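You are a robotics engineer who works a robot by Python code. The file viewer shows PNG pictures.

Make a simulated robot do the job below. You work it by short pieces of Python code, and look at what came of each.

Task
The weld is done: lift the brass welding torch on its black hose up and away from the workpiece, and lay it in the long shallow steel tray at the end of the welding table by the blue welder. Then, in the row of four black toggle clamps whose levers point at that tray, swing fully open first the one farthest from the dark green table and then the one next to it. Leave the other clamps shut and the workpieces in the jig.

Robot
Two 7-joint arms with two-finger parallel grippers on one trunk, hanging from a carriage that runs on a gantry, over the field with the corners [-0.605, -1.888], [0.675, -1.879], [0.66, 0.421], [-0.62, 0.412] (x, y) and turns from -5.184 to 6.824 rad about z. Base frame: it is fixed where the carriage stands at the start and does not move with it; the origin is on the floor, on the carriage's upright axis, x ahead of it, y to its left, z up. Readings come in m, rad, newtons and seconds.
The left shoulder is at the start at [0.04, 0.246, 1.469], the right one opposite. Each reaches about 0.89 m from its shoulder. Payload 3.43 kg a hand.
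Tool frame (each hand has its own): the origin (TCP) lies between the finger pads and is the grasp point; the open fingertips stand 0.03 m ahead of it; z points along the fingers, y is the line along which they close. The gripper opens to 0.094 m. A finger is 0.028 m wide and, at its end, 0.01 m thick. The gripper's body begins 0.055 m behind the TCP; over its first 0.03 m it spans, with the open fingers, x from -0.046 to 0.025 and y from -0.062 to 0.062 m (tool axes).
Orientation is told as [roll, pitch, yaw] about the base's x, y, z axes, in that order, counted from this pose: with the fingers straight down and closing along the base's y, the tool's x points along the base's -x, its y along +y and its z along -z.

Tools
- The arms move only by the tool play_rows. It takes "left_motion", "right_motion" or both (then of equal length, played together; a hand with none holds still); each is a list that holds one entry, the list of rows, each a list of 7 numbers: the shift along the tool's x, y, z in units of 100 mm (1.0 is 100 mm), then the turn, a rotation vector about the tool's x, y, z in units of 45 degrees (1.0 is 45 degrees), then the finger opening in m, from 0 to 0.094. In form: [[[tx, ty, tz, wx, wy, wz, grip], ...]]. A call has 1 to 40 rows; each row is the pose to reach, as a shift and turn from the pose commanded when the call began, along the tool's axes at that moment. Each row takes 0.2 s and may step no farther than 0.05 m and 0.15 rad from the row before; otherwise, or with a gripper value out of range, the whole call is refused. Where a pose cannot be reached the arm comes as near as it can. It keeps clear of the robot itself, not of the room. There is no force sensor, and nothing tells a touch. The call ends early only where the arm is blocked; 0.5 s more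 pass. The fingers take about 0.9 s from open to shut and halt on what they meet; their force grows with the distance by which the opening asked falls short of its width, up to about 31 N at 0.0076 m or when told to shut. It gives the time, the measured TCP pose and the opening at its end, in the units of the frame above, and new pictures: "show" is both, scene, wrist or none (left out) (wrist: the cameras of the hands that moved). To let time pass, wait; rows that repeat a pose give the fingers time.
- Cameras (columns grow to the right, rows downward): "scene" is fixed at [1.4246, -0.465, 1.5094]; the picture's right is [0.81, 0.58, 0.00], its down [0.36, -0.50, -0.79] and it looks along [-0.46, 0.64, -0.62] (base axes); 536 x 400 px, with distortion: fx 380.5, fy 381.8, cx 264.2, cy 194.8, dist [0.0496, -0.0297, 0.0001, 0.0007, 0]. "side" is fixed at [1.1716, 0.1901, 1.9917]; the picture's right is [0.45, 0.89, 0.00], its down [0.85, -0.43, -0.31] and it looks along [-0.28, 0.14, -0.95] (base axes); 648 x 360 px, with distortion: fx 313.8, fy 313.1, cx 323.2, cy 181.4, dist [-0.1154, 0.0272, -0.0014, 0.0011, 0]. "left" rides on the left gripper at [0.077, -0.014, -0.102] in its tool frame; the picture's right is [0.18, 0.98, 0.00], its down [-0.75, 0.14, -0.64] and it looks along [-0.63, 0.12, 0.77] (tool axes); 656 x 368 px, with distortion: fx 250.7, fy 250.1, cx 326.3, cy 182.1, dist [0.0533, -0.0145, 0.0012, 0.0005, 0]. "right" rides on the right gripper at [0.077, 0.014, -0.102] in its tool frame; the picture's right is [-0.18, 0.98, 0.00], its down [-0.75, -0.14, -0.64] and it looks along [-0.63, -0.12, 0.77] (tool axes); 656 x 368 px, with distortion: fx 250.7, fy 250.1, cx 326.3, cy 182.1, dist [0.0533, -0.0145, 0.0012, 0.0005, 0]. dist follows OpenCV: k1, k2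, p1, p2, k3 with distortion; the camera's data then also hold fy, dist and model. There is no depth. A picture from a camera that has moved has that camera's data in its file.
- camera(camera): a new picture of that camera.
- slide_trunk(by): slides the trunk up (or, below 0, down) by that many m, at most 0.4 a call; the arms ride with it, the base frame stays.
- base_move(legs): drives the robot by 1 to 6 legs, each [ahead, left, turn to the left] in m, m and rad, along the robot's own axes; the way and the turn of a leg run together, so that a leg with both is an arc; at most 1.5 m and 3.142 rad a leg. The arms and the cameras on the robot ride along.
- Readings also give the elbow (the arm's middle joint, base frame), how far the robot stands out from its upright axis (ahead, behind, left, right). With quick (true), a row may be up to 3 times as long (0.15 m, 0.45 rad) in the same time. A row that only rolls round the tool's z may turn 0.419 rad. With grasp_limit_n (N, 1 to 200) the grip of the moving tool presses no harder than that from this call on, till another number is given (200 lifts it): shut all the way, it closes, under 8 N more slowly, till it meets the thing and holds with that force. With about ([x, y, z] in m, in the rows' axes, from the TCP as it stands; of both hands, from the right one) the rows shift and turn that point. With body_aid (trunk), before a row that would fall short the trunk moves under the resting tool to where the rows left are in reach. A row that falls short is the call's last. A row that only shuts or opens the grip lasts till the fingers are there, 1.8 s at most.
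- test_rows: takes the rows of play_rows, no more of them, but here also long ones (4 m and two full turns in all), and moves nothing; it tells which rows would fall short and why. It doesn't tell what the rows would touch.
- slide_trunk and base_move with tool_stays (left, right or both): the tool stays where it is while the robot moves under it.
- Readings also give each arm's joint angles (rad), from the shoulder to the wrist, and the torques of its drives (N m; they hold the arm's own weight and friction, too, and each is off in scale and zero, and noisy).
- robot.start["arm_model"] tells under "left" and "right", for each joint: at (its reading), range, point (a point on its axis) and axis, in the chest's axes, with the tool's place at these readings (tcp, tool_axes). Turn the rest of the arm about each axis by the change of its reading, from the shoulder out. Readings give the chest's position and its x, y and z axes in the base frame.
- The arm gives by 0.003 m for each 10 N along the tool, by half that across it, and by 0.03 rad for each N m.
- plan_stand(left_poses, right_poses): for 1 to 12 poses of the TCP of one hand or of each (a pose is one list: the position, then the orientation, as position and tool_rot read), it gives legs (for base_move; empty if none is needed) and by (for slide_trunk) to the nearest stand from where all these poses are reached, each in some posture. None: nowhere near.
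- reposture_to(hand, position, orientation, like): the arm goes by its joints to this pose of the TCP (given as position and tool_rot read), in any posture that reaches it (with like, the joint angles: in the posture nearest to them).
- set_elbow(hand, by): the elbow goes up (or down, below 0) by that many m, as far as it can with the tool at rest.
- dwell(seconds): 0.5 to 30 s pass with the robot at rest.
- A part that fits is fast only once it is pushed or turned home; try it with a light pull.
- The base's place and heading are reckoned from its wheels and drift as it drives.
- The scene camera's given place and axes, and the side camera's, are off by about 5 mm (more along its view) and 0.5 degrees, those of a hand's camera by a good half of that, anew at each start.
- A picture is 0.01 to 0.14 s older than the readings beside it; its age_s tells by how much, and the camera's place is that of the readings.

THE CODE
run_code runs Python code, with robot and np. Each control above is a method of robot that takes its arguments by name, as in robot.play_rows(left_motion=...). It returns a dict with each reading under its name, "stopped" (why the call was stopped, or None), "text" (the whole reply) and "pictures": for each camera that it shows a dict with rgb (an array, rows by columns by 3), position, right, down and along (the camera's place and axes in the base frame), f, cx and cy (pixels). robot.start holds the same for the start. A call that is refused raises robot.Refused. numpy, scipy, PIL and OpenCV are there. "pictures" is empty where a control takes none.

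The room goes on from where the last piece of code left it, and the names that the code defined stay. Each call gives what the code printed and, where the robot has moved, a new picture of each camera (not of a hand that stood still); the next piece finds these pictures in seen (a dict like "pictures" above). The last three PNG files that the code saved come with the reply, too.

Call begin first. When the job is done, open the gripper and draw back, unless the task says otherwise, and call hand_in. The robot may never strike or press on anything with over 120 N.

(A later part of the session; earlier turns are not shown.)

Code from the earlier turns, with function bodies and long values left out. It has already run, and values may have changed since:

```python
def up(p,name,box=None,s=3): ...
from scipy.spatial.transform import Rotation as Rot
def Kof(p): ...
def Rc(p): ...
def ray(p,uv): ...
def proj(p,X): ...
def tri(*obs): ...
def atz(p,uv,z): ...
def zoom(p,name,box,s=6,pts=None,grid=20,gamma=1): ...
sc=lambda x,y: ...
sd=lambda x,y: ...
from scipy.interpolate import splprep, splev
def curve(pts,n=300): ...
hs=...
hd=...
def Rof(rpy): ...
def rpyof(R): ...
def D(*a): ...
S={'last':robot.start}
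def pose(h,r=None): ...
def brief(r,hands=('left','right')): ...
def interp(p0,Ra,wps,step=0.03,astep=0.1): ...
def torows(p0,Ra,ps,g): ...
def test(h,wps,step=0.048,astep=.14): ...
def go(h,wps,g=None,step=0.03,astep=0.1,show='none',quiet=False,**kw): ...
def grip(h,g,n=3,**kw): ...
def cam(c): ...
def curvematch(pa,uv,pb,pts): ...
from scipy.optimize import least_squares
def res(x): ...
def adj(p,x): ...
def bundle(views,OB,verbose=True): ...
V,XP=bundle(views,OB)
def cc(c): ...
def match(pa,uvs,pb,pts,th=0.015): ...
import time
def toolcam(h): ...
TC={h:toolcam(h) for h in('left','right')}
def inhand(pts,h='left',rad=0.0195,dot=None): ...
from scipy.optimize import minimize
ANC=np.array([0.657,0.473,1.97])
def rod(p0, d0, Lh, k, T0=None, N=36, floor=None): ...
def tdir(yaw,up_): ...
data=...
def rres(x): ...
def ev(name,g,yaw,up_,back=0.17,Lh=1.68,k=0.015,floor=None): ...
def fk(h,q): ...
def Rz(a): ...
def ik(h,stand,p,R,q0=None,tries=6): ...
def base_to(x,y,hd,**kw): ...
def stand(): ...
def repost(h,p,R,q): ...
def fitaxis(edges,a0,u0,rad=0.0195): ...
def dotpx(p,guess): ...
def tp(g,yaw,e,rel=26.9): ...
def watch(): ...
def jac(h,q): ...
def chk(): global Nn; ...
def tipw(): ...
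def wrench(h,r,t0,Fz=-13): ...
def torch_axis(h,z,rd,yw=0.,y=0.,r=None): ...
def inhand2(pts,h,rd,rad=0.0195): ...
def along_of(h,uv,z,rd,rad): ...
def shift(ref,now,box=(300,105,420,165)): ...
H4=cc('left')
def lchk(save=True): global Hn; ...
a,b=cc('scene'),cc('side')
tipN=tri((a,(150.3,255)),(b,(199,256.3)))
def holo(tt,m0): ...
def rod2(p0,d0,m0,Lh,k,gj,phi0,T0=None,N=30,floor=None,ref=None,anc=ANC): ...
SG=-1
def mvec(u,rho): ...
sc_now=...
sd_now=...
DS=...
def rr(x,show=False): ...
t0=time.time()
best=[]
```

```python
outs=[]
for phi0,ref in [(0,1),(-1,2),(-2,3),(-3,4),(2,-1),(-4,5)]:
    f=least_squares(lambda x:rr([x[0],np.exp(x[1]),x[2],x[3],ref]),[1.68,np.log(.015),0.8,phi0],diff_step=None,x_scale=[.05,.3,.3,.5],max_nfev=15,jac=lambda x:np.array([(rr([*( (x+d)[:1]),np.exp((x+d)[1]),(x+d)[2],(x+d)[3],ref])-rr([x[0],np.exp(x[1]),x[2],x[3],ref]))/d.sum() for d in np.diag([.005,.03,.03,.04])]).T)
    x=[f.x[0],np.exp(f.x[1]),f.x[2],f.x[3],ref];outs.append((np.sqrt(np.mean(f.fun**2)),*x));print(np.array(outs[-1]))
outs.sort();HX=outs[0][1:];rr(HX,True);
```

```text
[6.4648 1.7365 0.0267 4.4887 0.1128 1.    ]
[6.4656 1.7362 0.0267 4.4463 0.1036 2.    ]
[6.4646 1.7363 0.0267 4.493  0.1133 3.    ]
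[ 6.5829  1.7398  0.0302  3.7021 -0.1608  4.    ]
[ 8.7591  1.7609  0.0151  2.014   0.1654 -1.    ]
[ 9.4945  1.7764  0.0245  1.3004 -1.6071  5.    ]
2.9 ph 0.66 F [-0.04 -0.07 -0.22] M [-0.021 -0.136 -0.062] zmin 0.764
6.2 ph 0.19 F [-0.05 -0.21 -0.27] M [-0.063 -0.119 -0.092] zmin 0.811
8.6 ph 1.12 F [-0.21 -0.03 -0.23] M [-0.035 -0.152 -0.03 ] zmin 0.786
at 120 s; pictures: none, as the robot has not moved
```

```python
def lchk():
    global Hn
    Hn=cc('left');s=shift(H4,Hn,(300,125,420,180));op=S['last']['left_opening'];print('shift',s,'op',op,'wrist tq',S['last']['left_joint torques'][4:])
    return abs(s[1])<25 and abs(s[0])<15 and s[2]>0.6 and op>0.04
r=robot.slide_trunk(by=0.10);brief(r,('left',));ok=lchk()
if ok:
    r=robot.slide_trunk(by=0.09,tool_stays='left');brief(r,('left',));ok=lchk()
if ok:
    r=base_to(0.635,-0.22,60,tool_stays='left');ok=lchk()
if ok:
    r=go('left',[((0.85,0.16,1.0),D(0,-5,-45))],step=.012,astep=.03);ok=lchk()
```

```text
t 122.2 stopped None base [0.6356, -0.2197, 1.58] chest [0.631, -0.2227, 1.439]
  left [0.6809, 0.1393, 1.0038] [  0.   -5.5 -41.9] op 0.0424 
    q [0.093, -0.154, -0.682, 1.719, 0.117, -1.894, -1.728] tq [12.21, -21.55, -2.3, 13.72, -0.35, 0.32, -0.48] elb [0.4576, -0.129, 1.1125]
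shift (-1, 0, 0.89) op 0.0424 wrist tq [-0.35, 0.32, -0.48]
t 124.6 stopped None base [0.6356, -0.2197, 1.58] chest [0.6317, -0.2227, 1.5255]
  left [0.6809, 0.1395, 1.0041] [  0.1  -5.4 -41.9] op 0.0424 
    q [0.065, -0.15, -0.684, 1.506, 0.257, -1.658, -1.873] tq [12.25, -20.89, -2.56, 14.07, -0.47, 0.29, -0.42] elb [0.4565, -0.1386, 1.1977]
shift (-1, -1, 0.9) op 0.0424 wrist tq [-0.47, 0.29, -0.42]
t 129.3 stopped None base [0.6298, -0.2227, 1.052] chest [0.6317, -0.2228, 1.5256]
  left [0.6791, 0.1401, 1.0035] [ -0.1  -5.7 -41.9] op 0.0424 
    q [-0.222, 0.005, -0.312, 1.888, 0.346, -1.672, -1.82] tq [8.98, -6.22, -2.13, 13.76, -0.46, 0.39, -0.48] elb [0.4208, -0.1074, 1.1876]
  right [1.2229, -0.139, 1.2682] [  0.1  15.2 -30.5] op 0.0942 
    q [-0.298, 2.255, -0.325, 1.976, -0.534, 0.574, -2.487] tq [13.92, 10.36, 8.59, -3.63, 0.13, 0.55, 0.03] elb [1.1432, -0.3657, 1.7132]
shift (-1, -1, 0.9) op 0.0424 wrist tq [-0.46, 0.39, -0.48]
t 133.4 stopped None base [0.6298, -0.2227, 1.052] chest [0.6314, -0.2229, 1.5251]
  left [0.85, 0.1601, 1.0002] [ -0.1  -5.2 -44.9] op 0.0424 
    q [0.159, -0.171, -0.435, 1.407, 0.023, -1.606, -1.398] tq [16.38, -17.95, -2.72, 13.7, -0.49, 0.43, -0.54] elb [0.5399, -0.0308, 1.2039]
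shift (-2, -4, 0.86) op 0.0424 wrist tq [-0.49, 0.43, -0.54]
at 134 s; pictures: scene, right, left, side
```

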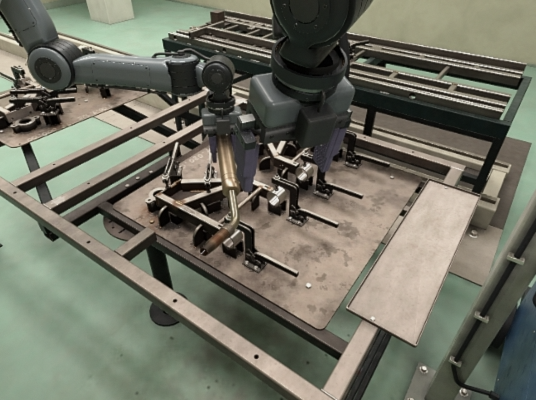

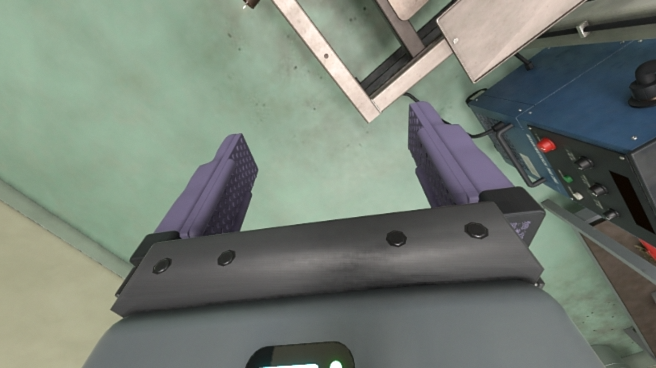

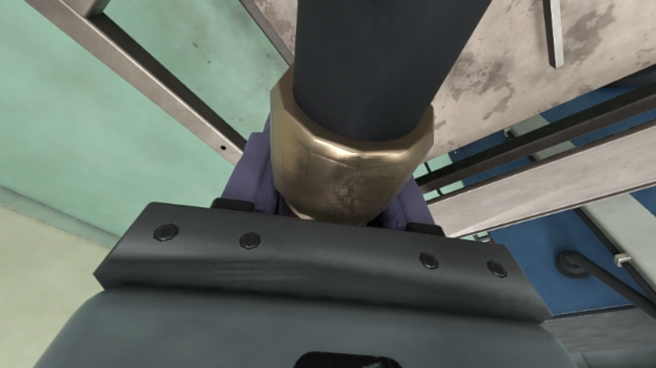

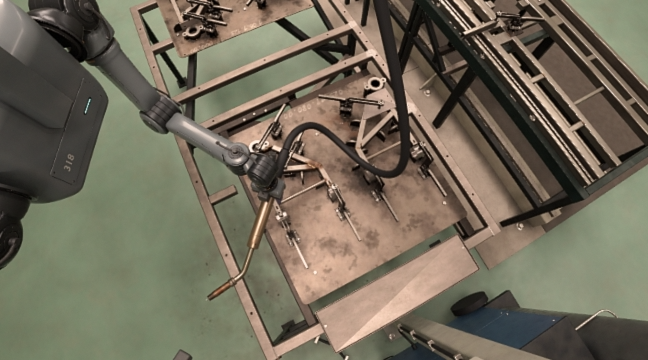

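```python
r=base_to(0.635,-0.22,10,tool_stays='left');ok=lchk()
a,b=cc('scene'),cc('side');zoom(a,'a.png',(170,0,400,260),4,gamma=.6,grid=20);zoom(b,'b.png',(200,0,460,320),4,gamma=.7)
```

```text
t 140.3 stopped None base [0.6388, -0.2185, 0.309] chest [0.6369, -0.2202, 1.5247]
  left [0.8518, 0.1594, 1.0005] [  0.1  -5.2 -45.4] op 0.0429 
    q [-0.3, -0.169, 0.255, 1.976, 0.119, -1.625, -1.517] tq [7.73, 1.71, -2.63, 13.93, -0.46, 0.39, -0.56] elb [0.5488, -0.042, 1.196]
  right [1.1309, -0.5569, 1.2683] [  0.1  15.1 -72.9] op 0.0942 
    q [-0.297, 2.257, -0.325, 1.977, -0.534, 0.576, -2.487] tq [14.12, 10.27, 8.4, -3.65, 0.16, 0.53, 0.02] elb [0.9176, -0.6697, 1.7116]
shift (-1, -15, 0.78) op 0.0429 wrist tq [-0.46, 0.39, -0.56]
at 141 s; pictures: scene, right, side, a.png, b.png
```

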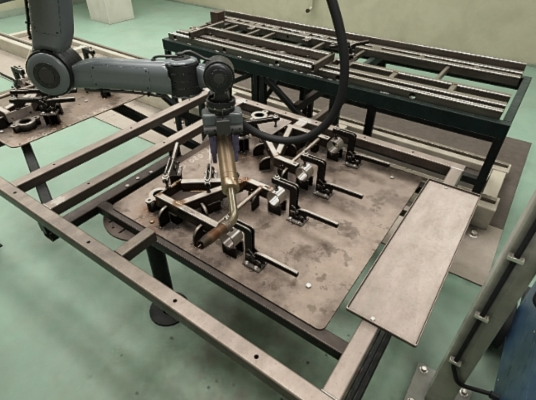

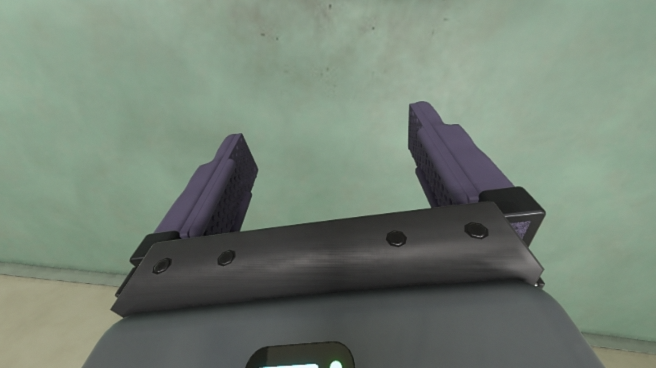

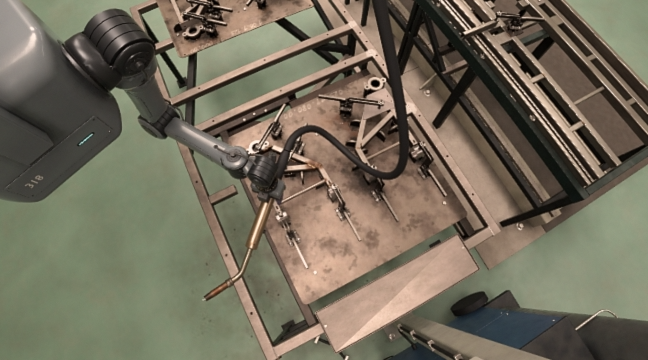

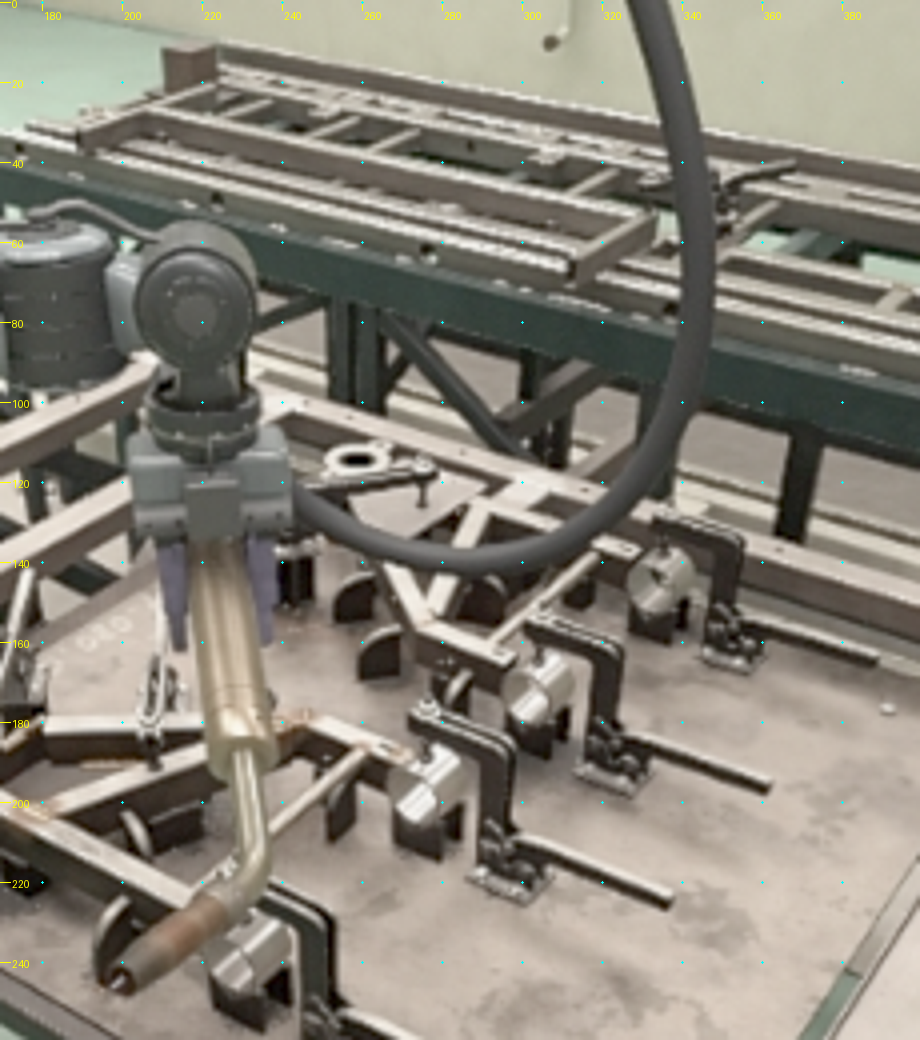

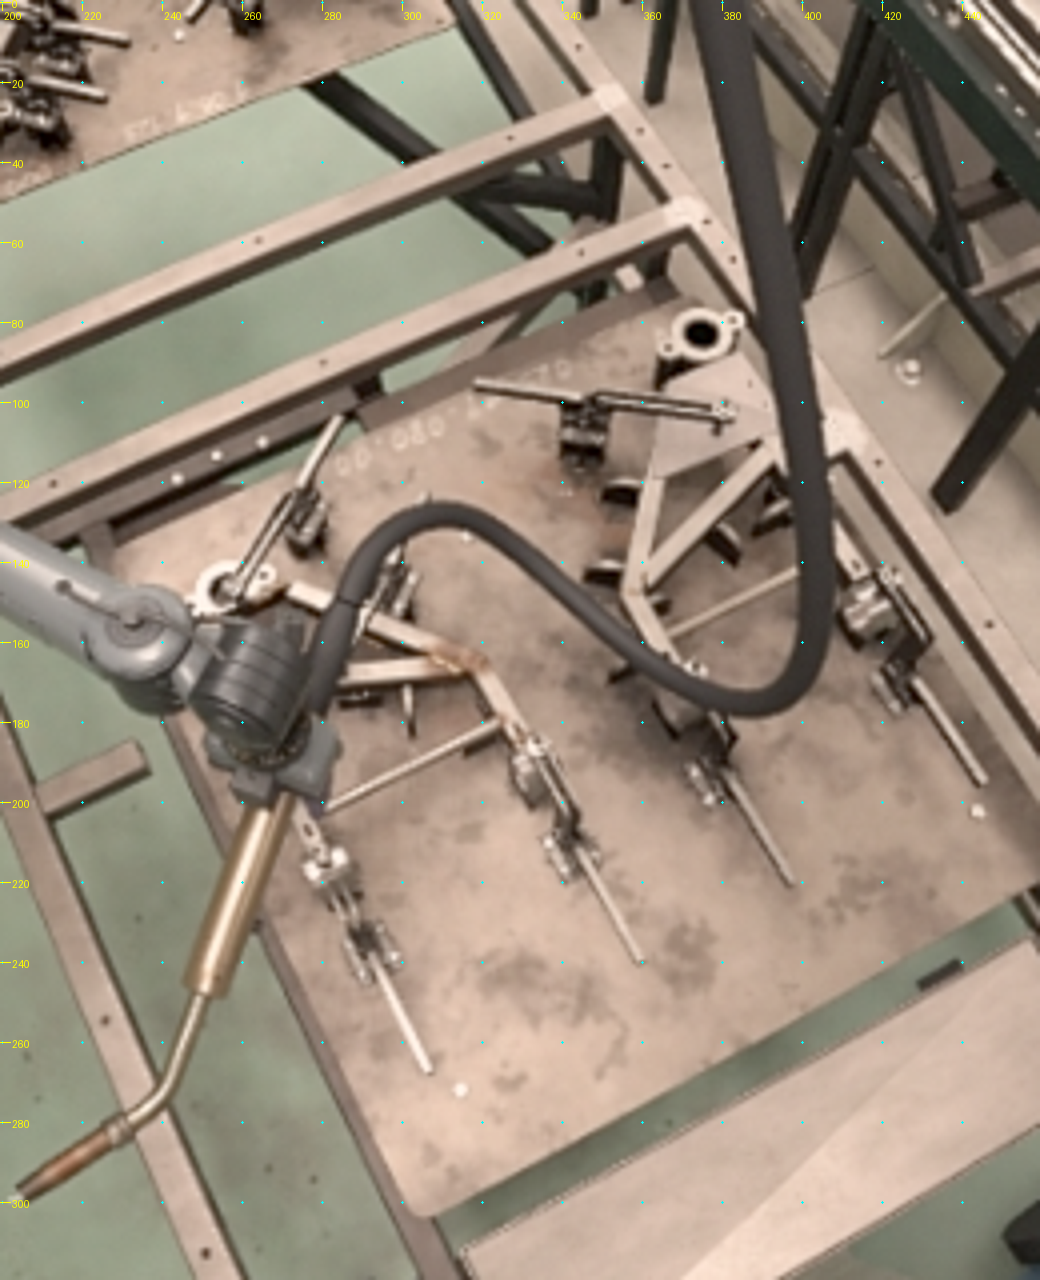

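```python
print([l for l in r['text'].split('\n') if not l.startswith(('left_','right_','chest'))])
print('tip',tri((a,(199.5,244)),(b,(205,297))),'front',tri((a,(230,189.5)),(b,(250.7,247))))
sc4=np.array([(245,124),(258,132),(272,137.5),(290,139),(308,135),(325,123),(337,105),(343,80),(343,50),(338,20),(331,1)],float)
sd4=np.array([(286,149),(292,138),(302,130),(312,128),(324,133),(340,145),(358,162),(372,172),(386,176),(397,171),(403,155),(403,130),(397,95),(388,45),(379,1)],float)
match(a,[tuple(x) for x in sc4],b,sd4)
print('start');match(V['Sc'],hs,V['Sd'],hd)
print(tri((V['Sc'],(186.5,118)),(V['Sd'],(307,70))))
```

```text
['t: 140.3', 'trunk travel left (down, up): [-0.679, 0.102]', 'robot x, y, heading: [0.6388, -0.2185, 0.309]', 'stands out: [0.429, 0.097, 0.392, 0.589]', 'cut short: leg 2']
tip (array([ 1.0582, -0.1444,  1.0317]), [0.0006, 0.0006]) front (array([0.9767, 0.0345, 1.0041]), [0.0004, 0.0004])
(np.float64(245.0), np.float64(124.0)) [(25, [0.693, 0.449, 0.901], 0.0009), (127, [0.077, 1.213, 0.391], 0.0001)]
(np.float64(258.0), np.float64(132.0)) [(31, [0.726, 0.476, 0.869], 0.0005), (118, [0.23, 1.139, 0.417], 0.0021)]
(np.float64(272.0), np.float64(137.5)) [(37, [0.77, 0.497, 0.853], 0.0008), (108, [0.399, 1.044, 0.48], 0.0004)]
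(np.float64(290.0), np.float64(139.0)) [(45, [0.835, 0.513, 0.861], 0.001), (97, [0.58, 0.933, 0.582], 0.0007)]
(np.float64(308.0), np.float64(135.0)) [(52, [0.894, 0.528, 0.889], 0.0006), (87, [0.732, 0.826, 0.702], 0.0007)]
(np.float64(325.0), np.float64(123.0)) [(58, [0.943, 0.54, 0.942], 0.0004), (77, [0.862, 0.708, 0.847], 0.0004)]
(np.float64(337.0), np.float64(105.0)) [(64, [0.967, 0.561, 1.001], 0.0001), (69, [0.948, 0.605, 0.979], 0.0003)]
(np.float64(343.0), np.float64(80.0)) [(66, [0.983, 0.542, 1.089], 0.0007), (67, [0.98, 0.55, 1.086], 0.0007)]
(np.float64(343.0), np.float64(50.0)) [(61, [1.005, 0.47, 1.195], 0.0008), (73, [0.971, 0.546, 1.169], 0.0005)]
(np.float64(338.0), np.float64(20.0)) [(55, [1.005, 0.418, 1.276], 0.0002), (82, [0.944, 0.545, 1.242], 0.0005)]
(np.float64(331.0), np.float64(1.0)) [(50, [0.995, 0.392, 1.319], 0.0005), (89, [0.92, 0.543, 1.285], 0.0006)]
start
(186.7, 128) [(0, [0.34, 0.499, 0.754], 0.0015), (28, [0.136, 0.683, 0.61], 0.0002), (140, [-0.548, 1.289, 0.134], 0.0007)]
(186.5, 119) [(8, [0.321, 0.524, 0.778], 0.0002), (9, [0.314, 0.53, 0.773], 0.0002), (15, [0.273, 0.565, 0.747], 0.0014), (21, [0.231, 0.605, 0.718], 0.0), (144, [-0.485, 1.243, 0.245], 0.0005)]
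(190, 113) [(1, [0.395, 0.48, 0.844], 0.0001), (26, [0.237, 0.624, 0.741], 0.0003), (141, [-0.343, 1.156, 0.367], 0.0006)]
(202, 108) [(40, [0.234, 0.704, 0.735], 0.0004), (126, [-0.059, 0.992, 0.543], 0.0003)]
(220, 104.5) [(56, [0.283, 0.775, 0.739], 0.0002), (103, [0.232, 0.831, 0.704], 0.0005)]
(237, 101) [(69, [0.377, 0.786, 0.777], 0.0008), (86, [0.4, 0.76, 0.793], 0.0)]
(246, 97) [(77, [0.451, 0.761, 0.824], 0.0005)]
(250, 90) [(77, [0.485, 0.739, 0.873], 0.005)]
(251, 75) [(76, [0.528, 0.7, 0.955], 0.0001), (79, [0.541, 0.683, 0.963], 0.0002)]
(250, 50) [(69, [0.571, 0.641, 1.073], 0.0005), (86, [0.585, 0.623, 1.08], 0.0002)]
(248, 25) [(62, [0.61, 0.582, 1.174], 0.0007), (95, [0.605, 0.588, 1.171], 0.0005)]
(245.5, 0) [(54, [0.646, 0.528, 1.258], 0.0006), (107, [0.615, 0.566, 1.249], 0.0001)]
(array([0.2845, 0.5551, 0.7598]), [0.0018, 0.0018])
at 141 s; pictures: none, as the robot has not moved
```

```python
u_s=tdir(-41.7,-1.8);p_s=np.array([0.387,0.4556,0.7366])-0.14*u_s
st_pts=[p_s,(0.237,0.624,0.741),(0.234,0.704,0.735),(0.283,0.775,0.739),(0.377,0.786,0.777),(0.451,0.761,0.824),(0.535,0.692,0.958),(0.585,0.623,1.08),(0.605,0.588,1.171),(0.615,0.566,1.249),(0.640,0.535,1.5),(0.652,0.509,1.768),ANC]
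def resample(pts,N):
    pts=np.array(pts,float);t,_=splprep(pts.T,s=0.0002,w=np.r_[10,np.ones(len(pts)-2),10]);c=np.array(splev(np.linspace(0,1,2000),t)).T
    s=np.r_[0,np.cumsum(np.linalg.norm(np.diff(c,axis=0),axis=1))];return np.array([np.interp(np.linspace(0,s[-1],N+1),s,c[:,i]) for i in range(3)]).T,s[-1]
NS=26;P0h,L0h=resample(st_pts,NS);print(L0h)
def frame(u,rho): m=mvec(u,rho);return np.array([-u,m,np.cross(-u,m)]).T
Fr=[frame(u_s,9)]
for t in list(np.diff(P0h,axis=0))+[np.array([0,0,1.])]:
    t=t/np.linalg.norm(t);x=Fr[-1][:,0];ax_=np.cross(x,t);Fr.append(Rot.from_rotvec(ax_/max(np.linalg.norm(ax_),1e-9)*np.arccos(np.clip(x@t,-1,1))).as_matrix()@Fr[-1])
TH0=np.array([Rot.from_matrix(Fr[i].T@Fr[i+1]).as_rotvec() for i in range(NS+1)]);Rend=Fr[-1]
def rod3(p0,F0,k,al=1.,gj=1.,dl=0.,th=None,floor=None,clamp=1.):
    l=(L0h+dl)/NS;W=np.ones((NS+1,3))*[gj,1,1];W[0]*=2;W[-1]*=2;rest=TH0*al
    def fw(x):
        th=x.reshape(-1,3);Q=Rot.from_rotvec(th).as_matrix();Rs=[F0]
        for q in Q: Rs.append(Rs[-1]@q)
        Rs=np.array(Rs);return th,Rs,np.vstack([p0,p0+l*np.cumsum(Rs[1:-1,:,0],axis=0)])
    def E(x,full=False):
        th,Rs,P=fw(x);d=th-rest;e=k/(2*l)*np.sum(W*d*d);g=k/l*W*d
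        gP=np.zeros_like(P);e+=l*P[1:,2].sum();gP[1:,2]+=l
        r=P[-1]-ANC;e+=100*r@r;gP[-1]+=200*r
        if floor is not None:
            f=np.minimum(P[:,2]-floor(P),0);e+=50*(f**2).sum();gP[:,2]+=100*f
        rv=Rot.from_matrix(Rs[-1]@Rend.T).as_rotvec();e+=clamp*rv@rv/2
        Fs=np.cumsum(gP[::-1],0)[::-1];Ms=np.cumsum(np.cross(P,gP)[::-1],0)[::-1]-np.cross(P,Fs)+clamp*rv
        ml=np.einsum('nji,nj->ni',Rs[1:],Ms);an=np.linalg.norm(th,axis=1)[:,None]+1e-9
        c1=np.cross(th,ml);g=g+ml+(1-np.cos(an))/an**2*c1+(an-np.sin(an))/an**3*np.cross(th,c1)
        if full: return P,-Fs[0],-Ms[0]
        return e,g.ravel()
    x=minimize(E,(TH0 if th is None else th).ravel(),jac=True,method='L-BFGS-B',options=dict(maxiter=3000,maxcor=30,ftol=1e-14,gtol=1e-7)).x
    return (*E(x,True),x.reshape(-1,3))
u4=np.array([0.9767,0.0345,1.0041])-np.array([0.850,0.161,1.023]);u4/=np.linalg.norm(u4)
DS4=[DS[1],DS[0],DS[2],(np.array([0.850,0.161,1.023])-0.139*u4,u4,29,sc4,sd4)]
warm={}
def rr3(k,al,gj,dl,show=False,clamp=1.):
    o=[];th=None
    for j,(p0,u,rho,aa,bb) in enumerate(DS4):
        P,F,M,th=rod3(p0,frame(u,rho),k,al,gj,dl,th=warm.get(j,th),clamp=clamp);warm[j]=th;c=curve(np.vstack([p0+.04*u,P]),400);oo=[]
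        for p,uv in((V['Sc'],aa),(V['Sd'],bb)):
            q=proj(p,c[:330]);oo+=list(np.min(np.linalg.norm(q[None]-uv[:,None],axis=2),1))
        o+=oo
        if show: g=p0+0.139*u;print(np.sqrt(np.mean(np.square(oo))).round(1),'F',F.round(2),'M about dot',(M+np.cross(p0-g,F)).round(3),'zmin',P[:,2].min().round(3))
    return np.array(o)
t0=time.time()
for k in(0.02,0.05,0.1):
    for al in(1.0,0.7):
        print(k,al,np.sqrt((rr3(k,al,0.8,0.)**2).mean()),time.time()-t0)
```

```text
1.6850843995579867
0.02 1.0 7.775111813989958 0.3465454578399658
0.02 0.7 7.737172979192209 0.686917781829834
0.05 1.0 4.026443340425863 0.9253849983215332
0.05 0.7 12.646254996764544 1.1975171566009521
0.1 1.0 6.4875473351280935 1.4260272979736328
0.1 0.7 18.918206662096196 1.6769828796386719
at 141 s; pictures: none, as the robot has not moved
```

```python
fun=lambda x:rr3(np.exp(x[0]),x[1],np.exp(x[2]),x[3])
def jc(x):
    f0=fun(x);return np.array([(fun(x+d)-f0)/d.sum() for d in np.diag([.05,.01,.05,.004])]).T
f=least_squares(fun,[np.log(.05),1,0,0],jac=jc,x_scale=[.3,.1,.3,.03],max_nfev=15)
HK=dict(k=np.exp(f.x[0]),al=f.x[1],gj=np.exp(f.x[2]),dl=f.x[3]);print(HK,np.sqrt((f.fun**2).mean()));rr3(HK['k'],HK['al'],HK['gj'],HK['dl'],True)
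def flo(P): return np.where((P[:,0]>1.25)&(P[:,0]<1.43)&(P[:,1]>0.11)&(P[:,1]<0.78),0.728,0.655)
def sim(path,th,show=True,n=4):
    prev=None
    for w in path:
        for s in ([1] if prev is None else np.arange(1,n+1)/n):
            ww=np.array(w,float) if prev is None else prev+(np.array(w)-prev)*s
            u=tdir(ww[3],ww[4]);g=ww[:3];p0=g-0.139*u;P,F,M,th=rod3(p0,frame(u,ww[5]),th=th,floor=flo,**HK)
        prev=np.array(w,float);Mg=M+np.cross(p0-g,F);t=tdir(ww[3]+90,0)
        if show: print(w,'F',F.round(2),'reardown %.3f yaw %.3f roll %.3f'%(-Mg@t,Mg[2],Mg@u),'low',P[P[:,2].argmin()].round(2),'xmax',P[P[:,0].argmax()].round(2))
    return P,th
cur=(0.85,0.161,1.023,-45,-6,29)
print('nose -y');Pa,tha=sim([cur,(1.05,0.25,1.0,-50,-3,29),(1.2,0.4,0.95,-60,0,29),(1.3,0.52,0.88,-72,0,29),(1.3,0.52,0.74,-72,0,29),(1.33,0.52,0.74,-90,0,29),(1.33,0.52,0.74,-90,0,0),(1.3,0.52,0.74,-72,0,0),(1.3,0.52,0.74,-72,0,60),(1.3,0.52,0.74,-72,0,100)],warm[3])
print('nose +y');Pb,thb=sim([cur,(1.0,0.16,1.0,0,0,29),(1.1,0.2,0.95,45,0,29),(1.3,0.3,0.88,90,0,29),(1.3,0.3,0.74,90,0,29),(1.3,0.3,0.74,90,0,0)],warm[3])
```

```text
{'k': np.float64(0.02899476126862348), 'al': np.float64(0.9283243117882736), 'gj': np.float64(1.095347540688818), 'dl': np.float64(-0.0022655760825076206)} 2.042774282097918
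1.7 F [-0.08 -0.05 -0.7 ] M about dot [-0.17  -0.029 -0.003] zmin 0.856
2.0 F [-0.05 -0.04 -0.68] M about dot [-0.17  -0.029  0.004] zmin 0.797
2.1 F [-0.17 -0.04 -0.7 ] M about dot [-0.182 -0.087  0.057] zmin 0.796
2.2 F [-0.24 -0.08 -0.83] M about dot [-0.227 -0.085  0.087] zmin 0.853
nose -y
(0.85, 0.161, 1.023, -45, -6, 29) F [-0.24 -0.08 -0.83] reardown 0.221 yaw 0.087 roll -0.109 low [0.79 0.5  0.85] xmax [0.97 0.56 1.06]
(1.05, 0.25, 1.0, -50, -3, 29) F [-0.25 -0.07 -0.86] reardown 0.236 yaw 0.089 roll -0.087 low [0.98 0.58 0.85] xmax [1.14 0.62 1.01]
(1.2, 0.4, 0.95, -60, 0, 29) F [-0.33 -0.   -0.68] reardown 0.184 yaw 0.056 roll -0.019 low [1.2  0.71 0.87] xmax [1.3  0.64 0.99]
(1.3, 0.52, 0.88, -72, 0, 29) F [-0.61 -0.15 -0.28] reardown 0.094 yaw 0.104 roll 0.085 low [1.27 0.77 0.86] xmax [1.4  0.79 0.94]
(1.3, 0.52, 0.74, -72, 0, 29) F [-0.75 -0.3   0.12] reardown -0.020 yaw 0.181 roll 0.178 low [1.24 0.71 0.74] xmax [1.33 0.83 0.87]
(1.33, 0.52, 0.74, -90, 0, 29) F [-1.02 -0.31  0.36] reardown -0.110 yaw 0.191 roll 0.232 low [1.33 0.66 0.74] xmax [1.43 0.8  0.86]
(1.33, 0.52, 0.74, -90, 0, 0) F [-0.74 -0.21  0.02] reardown -0.021 yaw 0.138 roll 0.158 low [1.33 0.66 0.74] xmax [1.43 0.8  0.87]
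(1.3, 0.52, 0.74, -72, 0, 0) F [-0.52 -0.19 -0.21] reardown 0.066 yaw 0.118 roll 0.109 low [1.24 0.72 0.74] xmax [1.33 0.83 0.89]
(1.3, 0.52, 0.74, -72, 0, 60) F [-0.94 -0.44  0.44] reardown -0.132 yaw 0.260 roll 0.240 low [1.23 0.78 0.73] xmax [1.31 0.86 0.85]
(1.3, 0.52, 0.74, -72, 0, 100) F [-0.7  -0.62  0.4 ] reardown -0.289 yaw 0.350 roll 0.159 low [1.13 0.8  0.73] xmax [1.26 0.65 0.74]
nose +y
(0.85, 0.161, 1.023, -45, -6, 29) F [-0.24 -0.08 -0.83] reardown 0.221 yaw 0.087 roll -0.109 low [0.79 0.5  0.85] xmax [0.97 0.56 1.06]
(1.0, 0.16, 1.0, 0, 0, 29) F [-0.12 -0.13 -0.74] reardown 0.191 yaw 0.057 roll -0.095 low [0.74 0.37 0.82] xmax [0.86 0.16 1.  ]
(1.1, 0.2, 0.95, 45, 0, 29) F [-0.07 -0.03 -0.59] reardown 0.155 yaw -0.004 roll -0.072 low [0.78 0.21 0.8 ] xmax [1.   0.1  0.95]
(1.3, 0.3, 0.88, 90, 0, 29) F [-0.28  0.18 -0.22] reardown 0.089 yaw -0.111 roll -0.015 low [1.13 0.06 0.79] xmax [1.3  0.16 0.88]
(1.3, 0.3, 0.74, 90, 0, 29) F [-0.51  0.37  0.37] reardown -0.029 yaw -0.191 roll 0.069 low [1.17 0.05 0.71] xmax [1.3  0.16 0.74]
(1.3, 0.3, 0.74, 90, 0, 0) F [-0.38  0.27  0.02] reardown 0.018 yaw -0.154 roll -0.018 low [1.17 0.05 0.73] xmax [1.3  0.16 0.74]
at 141 s; pictures: none, as the robot has not moved
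```

```python
def TR(yaw,pitch,roll): return D(roll,pitch,yaw)   # roll about the hand's forward axis first
r=go('left',[((1.05,0.22,0.99),D(0,-4,-48))],step=.012,astep=.03);ok=lchk()
if ok:
    r=base_to(0.65,-0.2185,-20,tool_stays='left');print(r['text'].split('\n')[-1]);ok=lchk()
gT=(np.array([1.305,0.52,0.76]),D(22,0,-71));print(gT[1])
for s in [(0.66,0.05,-30,1.22),(0.66,0.1,-20,1.22),(0.66,0.1,-20,1.28),(0.66,0.15,-20,1.28)]:
    st=(s[0],s[1],np.radians(s[2]),s[3]);q,e,m,el,wr=ik('left',st,*gT,tries=1);print('T',s,q.round(2),'e %.2f m %.2f'%(e,m),el.round(2))
P,th=sim([(1.05,0.25,1.0,-50,-3,29),(1.2,0.4,0.95,-60,0,20),(1.3,0.52,0.88,-72,0,10),(1.3,0.52,0.77,-72,-6,5)],warm[3]);print(P[::2].round(2))
```

```text
t 145.4 stopped None base [0.6388, -0.2185, 0.309] chest [0.6367, -0.2202, 1.5247]
  left [1.0497, 0.2208, 0.99] [ -0.1  -4.1 -48.1] op 0.0436 
    q [0.297, -0.021, 0.173, 1.283, 0.082, -1.553, -1.391] tq [20.04, 2.26, -2.38, 13.99, -0.48, 0.28, -0.61] elb [0.7217, 0.0648, 1.2118]
shift (-3, -44, 0.5) op 0.0436 wrist tq [-0.48, 0.28, -0.61]
[[-0.3256  0.8767  0.3542]
 [ 0.9455  0.3019  0.122 ]
 [ 0.      0.3746 -0.9272]]
T (0.66, 0.05, -30, 1.22) [ 0.07  0.37  1.08  1.37 -0.76 -1.28 -1.03] e 0.00 m 0.70 [0.92 0.35 0.92]
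T (0.66, 0.1, -20, 1.22) [ 0.15  0.39  0.64  1.38 -0.76 -1.27 -0.78] e 0.00 m 0.71 [0.9  0.43 0.92]
T (0.66, 0.1, -20, 1.28) [ 0.09  0.55  0.39  1.21 -0.71 -1.   -0.59] e 0.00 m 0.76 [0.9  0.47 1.  ]
T (0.66, 0.15, -20, 1.28) [ 0.09  0.56  0.24  1.28 -0.73 -1.02 -0.41] e 0.00 m 0.74 [0.9  0.52 1.  ]
(1.05, 0.25, 1.0, -50, -3, 29) F [-0.25 -0.07 -0.86] reardown 0.236 yaw 0.089 roll -0.087 low [0.98 0.58 0.85] xmax [1.14 0.62 1.01]
(1.2, 0.4, 0.95, -60, 0, 20) F [-0.29  0.02 -0.74] reardown 0.193 yaw 0.044 roll -0.033 low [1.2  0.72 0.88] xmax [1.31 0.64 1.  ]
(1.3, 0.52, 0.88, -72, 0, 10) F [-0.45 -0.09 -0.47] reardown 0.129 yaw 0.073 roll 0.051 low [1.27 0.78 0.87] xmax [1.4  0.8  0.96]
(1.3, 0.52, 0.77, -72, -6, 5) F [-0.5  -0.14 -0.32] reardown 0.102 yaw 0.094 roll 0.088 low [1.26 0.65 0.78] xmax [1.36 0.82 0.92]
[[1.26 0.65 0.78]
 [1.26 0.78 0.79]
 [1.34 0.84 0.86]
 [1.35 0.78 0.97]
 [1.28 0.7  1.06]
 [1.19 0.65 1.13]
 [1.09 0.61 1.2 ]
 [1.   0.58 1.29]
 [0.92 0.56 1.38]
 [0.84 0.54 1.49]
 [0.78 0.53 1.6 ]
 [0.73 0.51 1.72]
 [0.68 0.5  1.84]
 [0.66 0.47 1.96]]
at 145 s; pictures: scene, left, side
```

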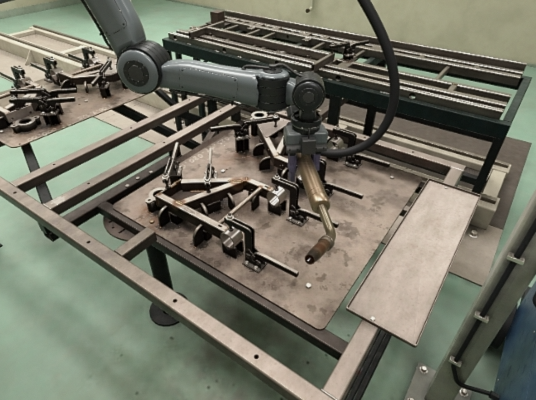

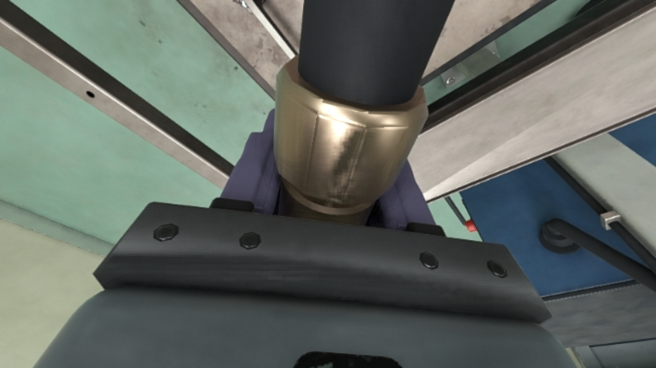

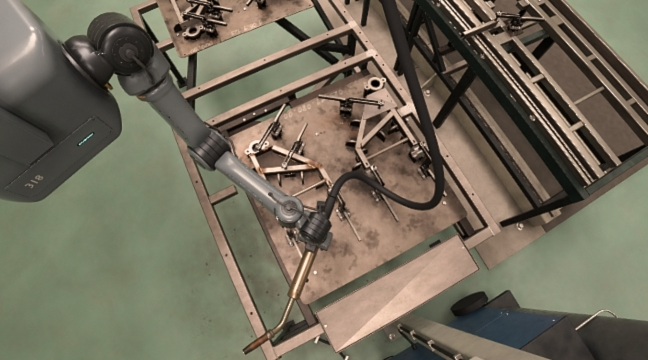

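```python
zoom(Hn,'a.png',(240,0,480,230),4)
a,b=cc('scene'),cc('side');zoom(a,'b.png',(260,0,420,280),4,gamma=.6,grid=20);zoom(b,'c.png',(230,100,460,360),4,gamma=.7)
```

```text
at 145 s; pictures: a.png, b.png, c.png
```

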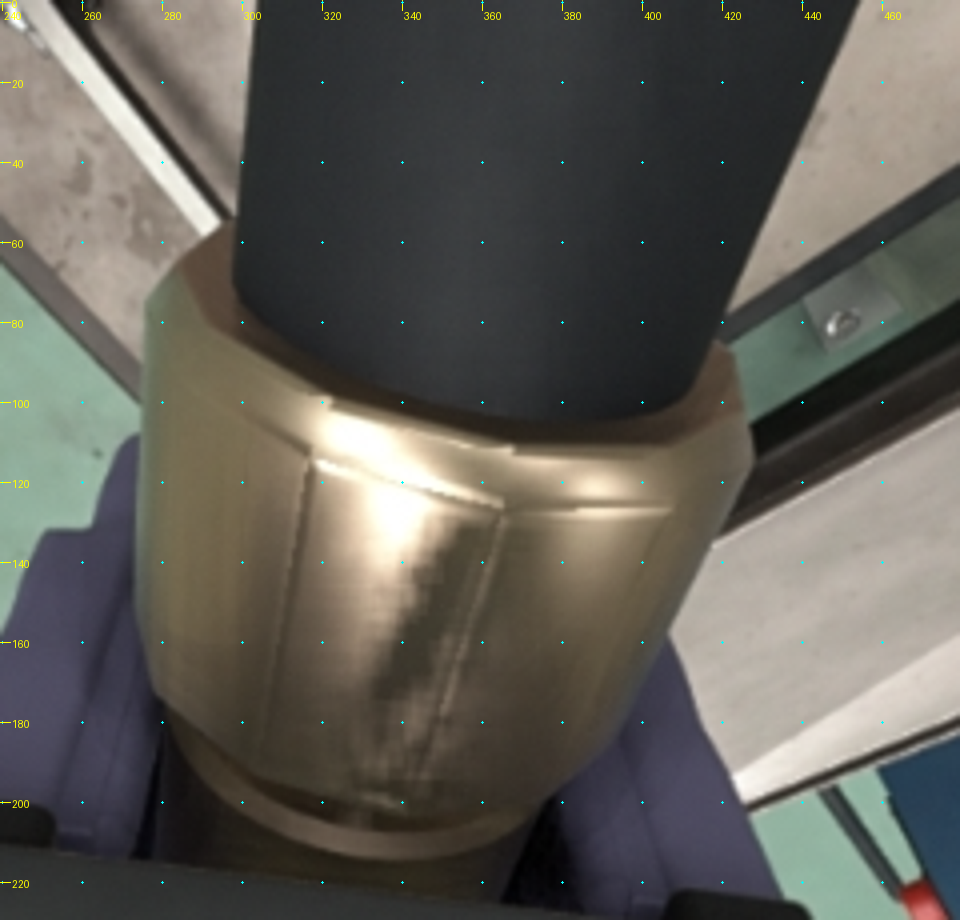

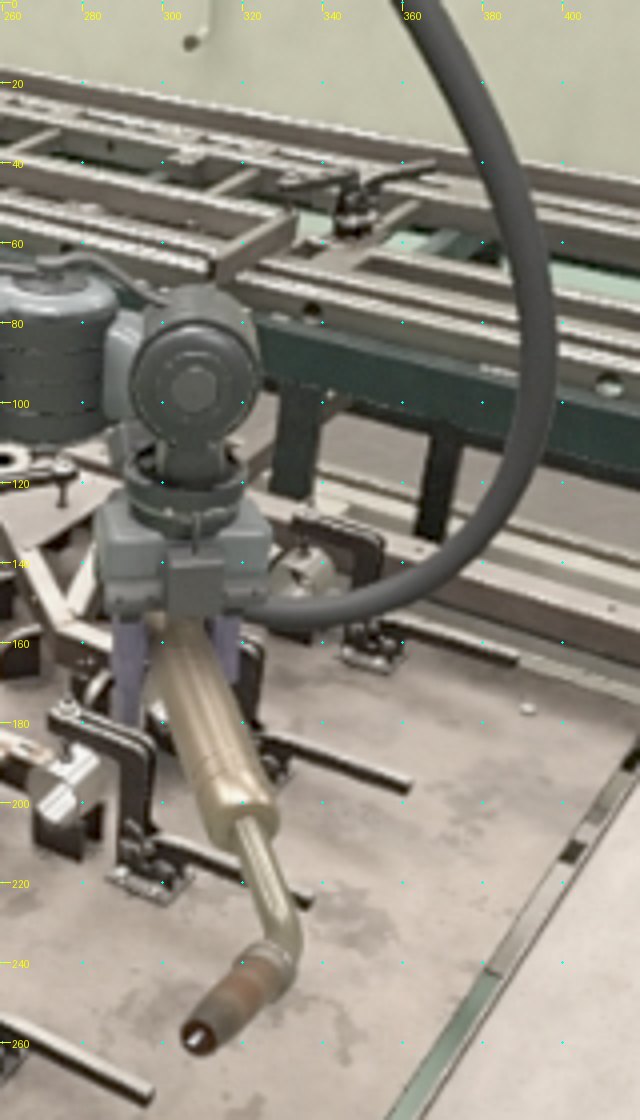

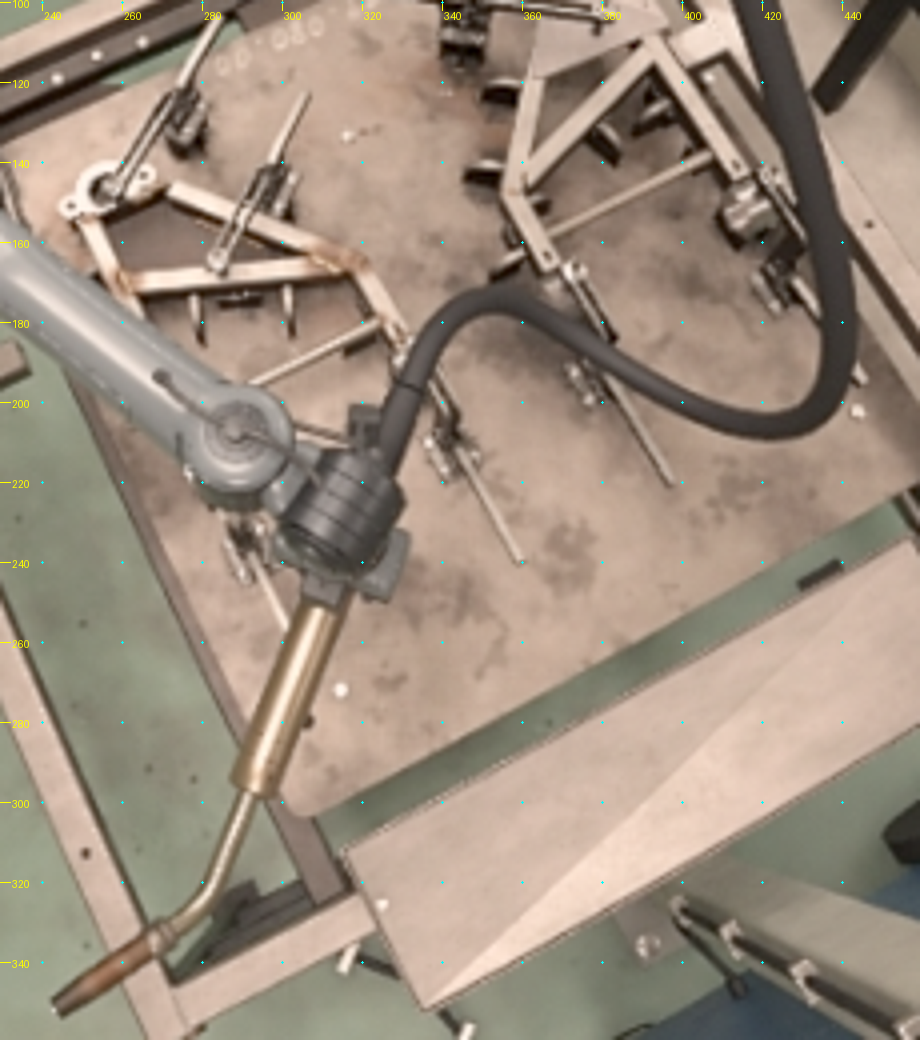

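```python
tipN=tri((a,(309,259)),(b,(244,351.5)));fr=tri((a,(320,205)),(b,(293,297)));print(tipN,fr)
p,R=pose('left');print(R.T@(fr[0]-p),R.T@(tipN[0]-p))
# outline of the strain relief in the hand picture; calibrate its radius on the first hand-over picture
def fit_sr(pts,r0,r1=None,fix=None):
    def res(x):
        a=np.array([0,x[0],x[1]]);u=np.array([1,x[2],x[3]]);u/=np.linalg.norm(u);o=[]
        for uv in pts:
            c,d=ray(TC['left'],uv);n=np.cross(d,u);n/=np.linalg.norm(n);s=np.linalg.lstsq(np.array([u,-d]).T,c-a,rcond=None)[0][0]
            o.append(abs(n@(a-c))-(r0+r1*(s-0.052)))
        return np.array(o)
    if fix is not None: return res(fix)
    x=least_squares(res,[0,-.02,0,0]).x;print('y %.4f z %.4f yaw %.1f reardown %.1f'%(x[0],x[1],*np.degrees(np.arctan(x[2:]))));return x
e3=[(298.5,2),(294,78),(475,2),(427,95)]
print(fit_sr(e3,0,0,[0,-0.023,0,np.tan(np.radians(-8))]))
fit_sr(e3,0.0178,-0.03);fit_sr([(299,2),(293,88),(497,2),(432,106)],0.0178,-0.03);fit_sr([(303.5,2),(298,62),(453,2),(418.5,83)],0.0178,-0.03)
```

```text
(array([ 1.2441, -0.0901,  1.0642]), [0.0002, 0.0002]) (array([1.1703, 0.0895, 1.0166]), [0.0012, 0.0012])
[-0.1797  0.0019 -0.0137] [-0.3657 -0.0632 -0.0479]
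[0.0182 0.0178 0.0165 0.0167]
y 0.0020 z -0.0144 yaw -2.5 reardown -15.3
y 0.0015 z -0.0150 yaw -1.6 reardown -19.1
y 0.0015 z -0.0120 yaw -1.6 reardown -8.8
at 145 s; pictures: none, as the robot has not moved
```

```python
def load(w,th):
    u=tdir(w[3],w[4]);g=np.array(w[:3]);p0=g-0.139*u;P,F,M,th=rod3(p0,frame(u,w[5]),th=th,floor=flo,**HK)
    Mg=6*(M+np.cross(p0-g,F));t=tdir(w[3]+90,0);mp=-Mg@t-0.9;mr=Mg@u+0.08
    return np.array([mp,Mg[2],mr]),P,th
th=warm[3]
for g in [(1.05,0.22,1.01),(1.05,0.22,0.93),(1.12,0.25,0.95),(1.12,0.40,0.97),(1.2,0.35,0.93),(1.22,0.45,0.93),(1.3,0.52,0.9),(1.3,0.52,0.83)]:
    for ye in [(-48,2,33),(-35,2,33),(-48,12,33),(-48,2,48),(-60,2,33),(-71,2,20),(-71,-5,10),(-71,-10,0)]:
        m,P,th=load((*g,*ye),th);print(g,ye,m.round(2),'norm %.2f'%np.linalg.norm(m),P[P[:,2].argmin()].round(2))
```

```text
(1.05, 0.22, 1.01) (-48, 2, 33) [ 0.45  0.6  -0.38] norm 0.83 [0.96 0.54 0.83]
(1.05, 0.22, 1.01) (-35, 2, 33) [ 0.41  0.57 -0.41] norm 0.81 [0.89 0.5  0.83]
(1.05, 0.22, 1.01) (-48, 12, 33) [ 0.31  0.57 -0.26] norm 0.70 [0.98 0.53 0.8 ]
(1.05, 0.22, 1.01) (-48, 2, 48) [ 0.29  0.64 -0.21] norm 0.74 [0.96 0.52 0.82]
(1.05, 0.22, 1.01) (-60, 2, 33) [ 0.46  0.57 -0.33] norm 0.80 [1.04 0.55 0.85]
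(1.05, 0.22, 1.01) (-71, 2, 20) [ 0.52  0.41 -0.42] norm 0.79 [1.13 0.55 0.88]
(1.05, 0.22, 1.01) (-71, -5, 10) [ 0.51  0.22 -0.53] norm 0.77 [1.16 0.54 0.94]
(1.05, 0.22, 1.01) (-71, -10, 0) [ 0.41  0.04 -0.56] norm 0.69 [1.18 0.51 0.99]
(1.05, 0.22, 0.93) (-48, 2, 33) [ 0.33  0.57 -0.23] norm 0.70 [0.98 0.55 0.78]
(1.05, 0.22, 0.93) (-35, 2, 33) [ 0.3   0.54 -0.27] norm 0.67 [0.9  0.52 0.77]
(1.05, 0.22, 0.93) (-48, 12, 33) [ 0.16  0.56 -0.11] norm 0.59 [0.94 0.5  0.75]
(1.05, 0.22, 0.93) (-48, 2, 48) [ 0.15  0.63 -0.06] norm 0.65 [0.98 0.53 0.77]
(1.05, 0.22, 0.93) (-60, 2, 33) [ 0.33  0.57 -0.18] norm 0.68 [1.   0.53 0.8 ]
(1.05, 0.22, 0.93) (-71, 2, 20) [ 0.43  0.45 -0.26] norm 0.68 [1.08 0.54 0.82]
(1.05, 0.22, 0.93) (-71, -5, 10) [ 0.53  0.32 -0.42] norm 0.75 [1.09 0.55 0.86]
(1.05, 0.22, 0.93) (-71, -10, 0) [ 0.51  0.16 -0.51] norm 0.74 [1.11 0.54 0.91]
(1.12, 0.25, 0.95) (-48, 2, 33) [ 0.38  0.61 -0.21] norm 0.75 [1.05 0.58 0.81]
(1.12, 0.25, 0.95) (-35, 2, 33) [ 0.36  0.59 -0.27] norm 0.75 [0.97 0.55 0.79]
(1.12, 0.25, 0.95) (-48, 12, 33) [ 0.21  0.6  -0.09] norm 0.65 [1.01 0.53 0.77]
(1.12, 0.25, 0.95) (-48, 2, 48) [ 0.21  0.68 -0.05] norm 0.71 [1.05 0.56 0.79]
(1.12, 0.25, 0.95) (-60, 2, 33) [ 0.36  0.57 -0.15] norm 0.69 [1.07 0.56 0.82]
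(1.12, 0.25, 0.95) (-71, 2, 20) [ 0.41  0.39 -0.21] norm 0.60 [1.16 0.57 0.85]
(1.12, 0.25, 0.95) (-71, -5, 10) [ 0.45  0.21 -0.34] norm 0.60 [1.18 0.57 0.9 ]
(1.12, 0.25, 0.95) (-71, -10, 0) [ 0.4   0.05 -0.4 ] norm 0.57 [1.19 0.56 0.95]
(1.12, 0.4, 0.97) (-48, 2, 33) [ 0.27  0.35 -0.2 ] norm 0.49 [1.03 0.69 0.84]
(1.12, 0.4, 0.97) (-35, 2, 33) [ 0.35  0.44 -0.27] norm 0.62 [1.   0.7  0.82]
(1.12, 0.4, 0.97) (-48, 12, 33) [ 0.16  0.42 -0.11] norm 0.46 [1.04 0.68 0.81]
(1.12, 0.4, 0.97) (-48, 2, 48) [ 0.16  0.42 -0.05] norm 0.46 [1.09 0.69 0.83]
(1.12, 0.4, 0.97) (-60, 2, 33) [ 0.17  0.28 -0.13] norm 0.35 [1.11 0.7  0.86]
(1.12, 0.4, 0.97) (-71, 2, 20) [ 0.14  0.17 -0.18] norm 0.28 [1.19 0.7  0.89]
(1.12, 0.4, 0.97) (-71, -5, 10) [ 0.17  0.06 -0.27] norm 0.33 [1.2  0.71 0.94]
(1.12, 0.4, 0.97) (-71, -10, 0) [ 0.16 -0.03 -0.33] norm 0.37 [1.21 0.7  0.99]
(1.2, 0.35, 0.93) (-48, 2, 33) [ 0.31  0.56 -0.06] norm 0.64 [1.1  0.65 0.81]
(1.2, 0.35, 0.93) (-35, 2, 33) [ 0.35  0.6  -0.14] norm 0.71 [1.02 0.61 0.8 ]
(1.2, 0.35, 0.93) (-48, 12, 33) [0.12 0.62 0.07] norm 0.63 [1.11 0.64 0.78]
(1.2, 0.35, 0.93) (-48, 2, 48) [0.12 0.67 0.11] norm 0.69 [1.09 0.64 0.8 ]
(1.2, 0.35, 0.93) (-60, 2, 33) [0.2  0.5  0.04] norm 0.54 [1.18 0.66 0.83]
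(1.2, 0.35, 0.93) (-71, 2, 20) [0.19 0.35 0.  ] norm 0.39 [1.2  0.64 0.87]
(1.2, 0.35, 0.93) (-71, -5, 10) [ 0.26  0.17 -0.12] norm 0.34 [1.21 0.65 0.91]
(1.2, 0.35, 0.93) (-71, -10, 0) [ 0.26  0.03 -0.19] norm 0.32 [1.22 0.64 0.95]
(1.22, 0.45, 0.93) (-48, 2, 33) [0.18 0.46 0.04] norm 0.49 [1.14 0.75 0.83]
(1.22, 0.45, 0.93) (-35, 2, 33) [ 0.3   0.52 -0.07] norm 0.61 [1.06 0.72 0.81]
(1.22, 0.45, 0.93) (-48, 12, 33) [0.03 0.56 0.15] norm 0.58 [1.15 0.75 0.8 ]
(1.22, 0.45, 0.93) (-48, 2, 48) [0.03 0.57 0.18] norm 0.60 [1.14 0.74 0.81]
(1.22, 0.45, 0.93) (-60, 2, 33) [0.05 0.42 0.13] norm 0.44 [1.22 0.76 0.85]
(1.22, 0.45, 0.93) (-71, 2, 20) [0.02 0.3  0.1 ] norm 0.32 [1.23 0.74 0.88]
(1.22, 0.45, 0.93) (-71, -5, 10) [ 0.11  0.15 -0.02] norm 0.19 [1.24 0.74 0.92]
(1.22, 0.45, 0.93) (-71, -10, 0) [ 0.12  0.03 -0.1 ] norm 0.16 [1.18 0.58 0.95]
(1.3, 0.52, 0.9) (-48, 2, 33) [0.01 0.66 0.32] norm 0.73 [1.18 0.79 0.83]
(1.3, 0.52, 0.9) (-35, 2, 33) [0.17 0.66 0.18] norm 0.71 [1.14 0.8  0.81]
(1.3, 0.52, 0.9) (-48, 12, 33) [-0.21  0.79  0.47] norm 0.94 [1.18 0.78 0.79]
(1.3, 0.52, 0.9) (-48, 2, 48) [-0.2   0.82  0.48] norm 0.97 [1.17 0.78 0.82]
(1.3, 0.52, 0.9) (-60, 2, 33) [-0.17  0.65  0.46] norm 0.81 [1.25 0.81 0.85]
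(1.3, 0.52, 0.9) (-71, 2, 20) [-0.19  0.51  0.43] norm 0.70 [1.26 0.77 0.87]
(1.3, 0.52, 0.9) (-71, -5, 10) [-0.03  0.31  0.28] norm 0.42 [1.27 0.77 0.91]
(1.3, 0.52, 0.9) (-71, -10, 0) [0.03 0.15 0.17] norm 0.23 [1.26 0.65 0.92]
(1.3, 0.52, 0.83) (-48, 2, 33) [-0.24  0.85  0.56] norm 1.04 [1.17 0.79 0.78]
(1.3, 0.52, 0.83) (-35, 2, 33) [-0.08  0.8   0.4 ] norm 0.90 [1.11 0.75 0.76]
(1.3, 0.52, 0.83) (-48, 12, 33) [-0.54  0.99  0.74] norm 1.35 [1.17 0.79 0.74]
(1.3, 0.52, 0.83) (-48, 2, 48) [-0.5   1.05  0.74] norm 1.37 [1.16 0.79 0.77]
(1.3, 0.52, 0.83) (-60, 2, 33) [-0.42  0.88  0.72] norm 1.21 [1.24 0.82 0.79]
(1.3, 0.52, 0.83) (-71, 2, 20) [-0.42  0.72  0.69] norm 1.08 [1.26 0.78 0.81]
(1.3, 0.52, 0.83) (-71, -5, 10) [-0.16  0.48  0.48] norm 0.70 [1.26 0.78 0.84]
(1.3, 0.52, 0.83) (-71, -10, 0) [-0.02  0.29  0.33] norm 0.44 [1.26 0.65 0.85]
at 145 s; pictures: none, as the robot has not moved
```

```python
Hb=Hn
def lchk():
    global Hn
    Hn=cc('left');s=shift(Hb,Hn,(300,85,420,135));op=S['last']['left_opening'];print('shift',s,'op',op,'wrist tq',S['last']['left_joint torques'][4:])
    return abs(s[1])<22 and abs(s[0])<15 and s[2]>0.45 and op>0.04
wp=[((1.04,0.32,0.97),D(4,-3,-58)),((1.07,0.39,0.96),D(14,1,-68))]
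t=test('left',wp)
if 'every row' in t['text']:
    r=go('left',wp,step=.015,astep=.04);ok=lchk()
```

```text
every row is in reach
t 148.7 stopped None base [0.6388, -0.2185, 0.309] chest [0.6357, -0.2203, 1.5267]
  left [1.0722, 0.3882, 0.9591] [ 14.3   1.4 -68.8] op 0.0436 
    q [0.518, 0.199, 0.316, 0.794, -0.136, -1.096, -1.756] tq [22.9, 10.71, -1.18, 13.99, -0.14, 0.93, -0.12] elb [0.7565, 0.1591, 1.2567]
shift (0, -3, 0.69) op 0.0436 wrist tq [-0.14, 0.93, -0.12]
at 149 s; pictures: scene, left, side
```

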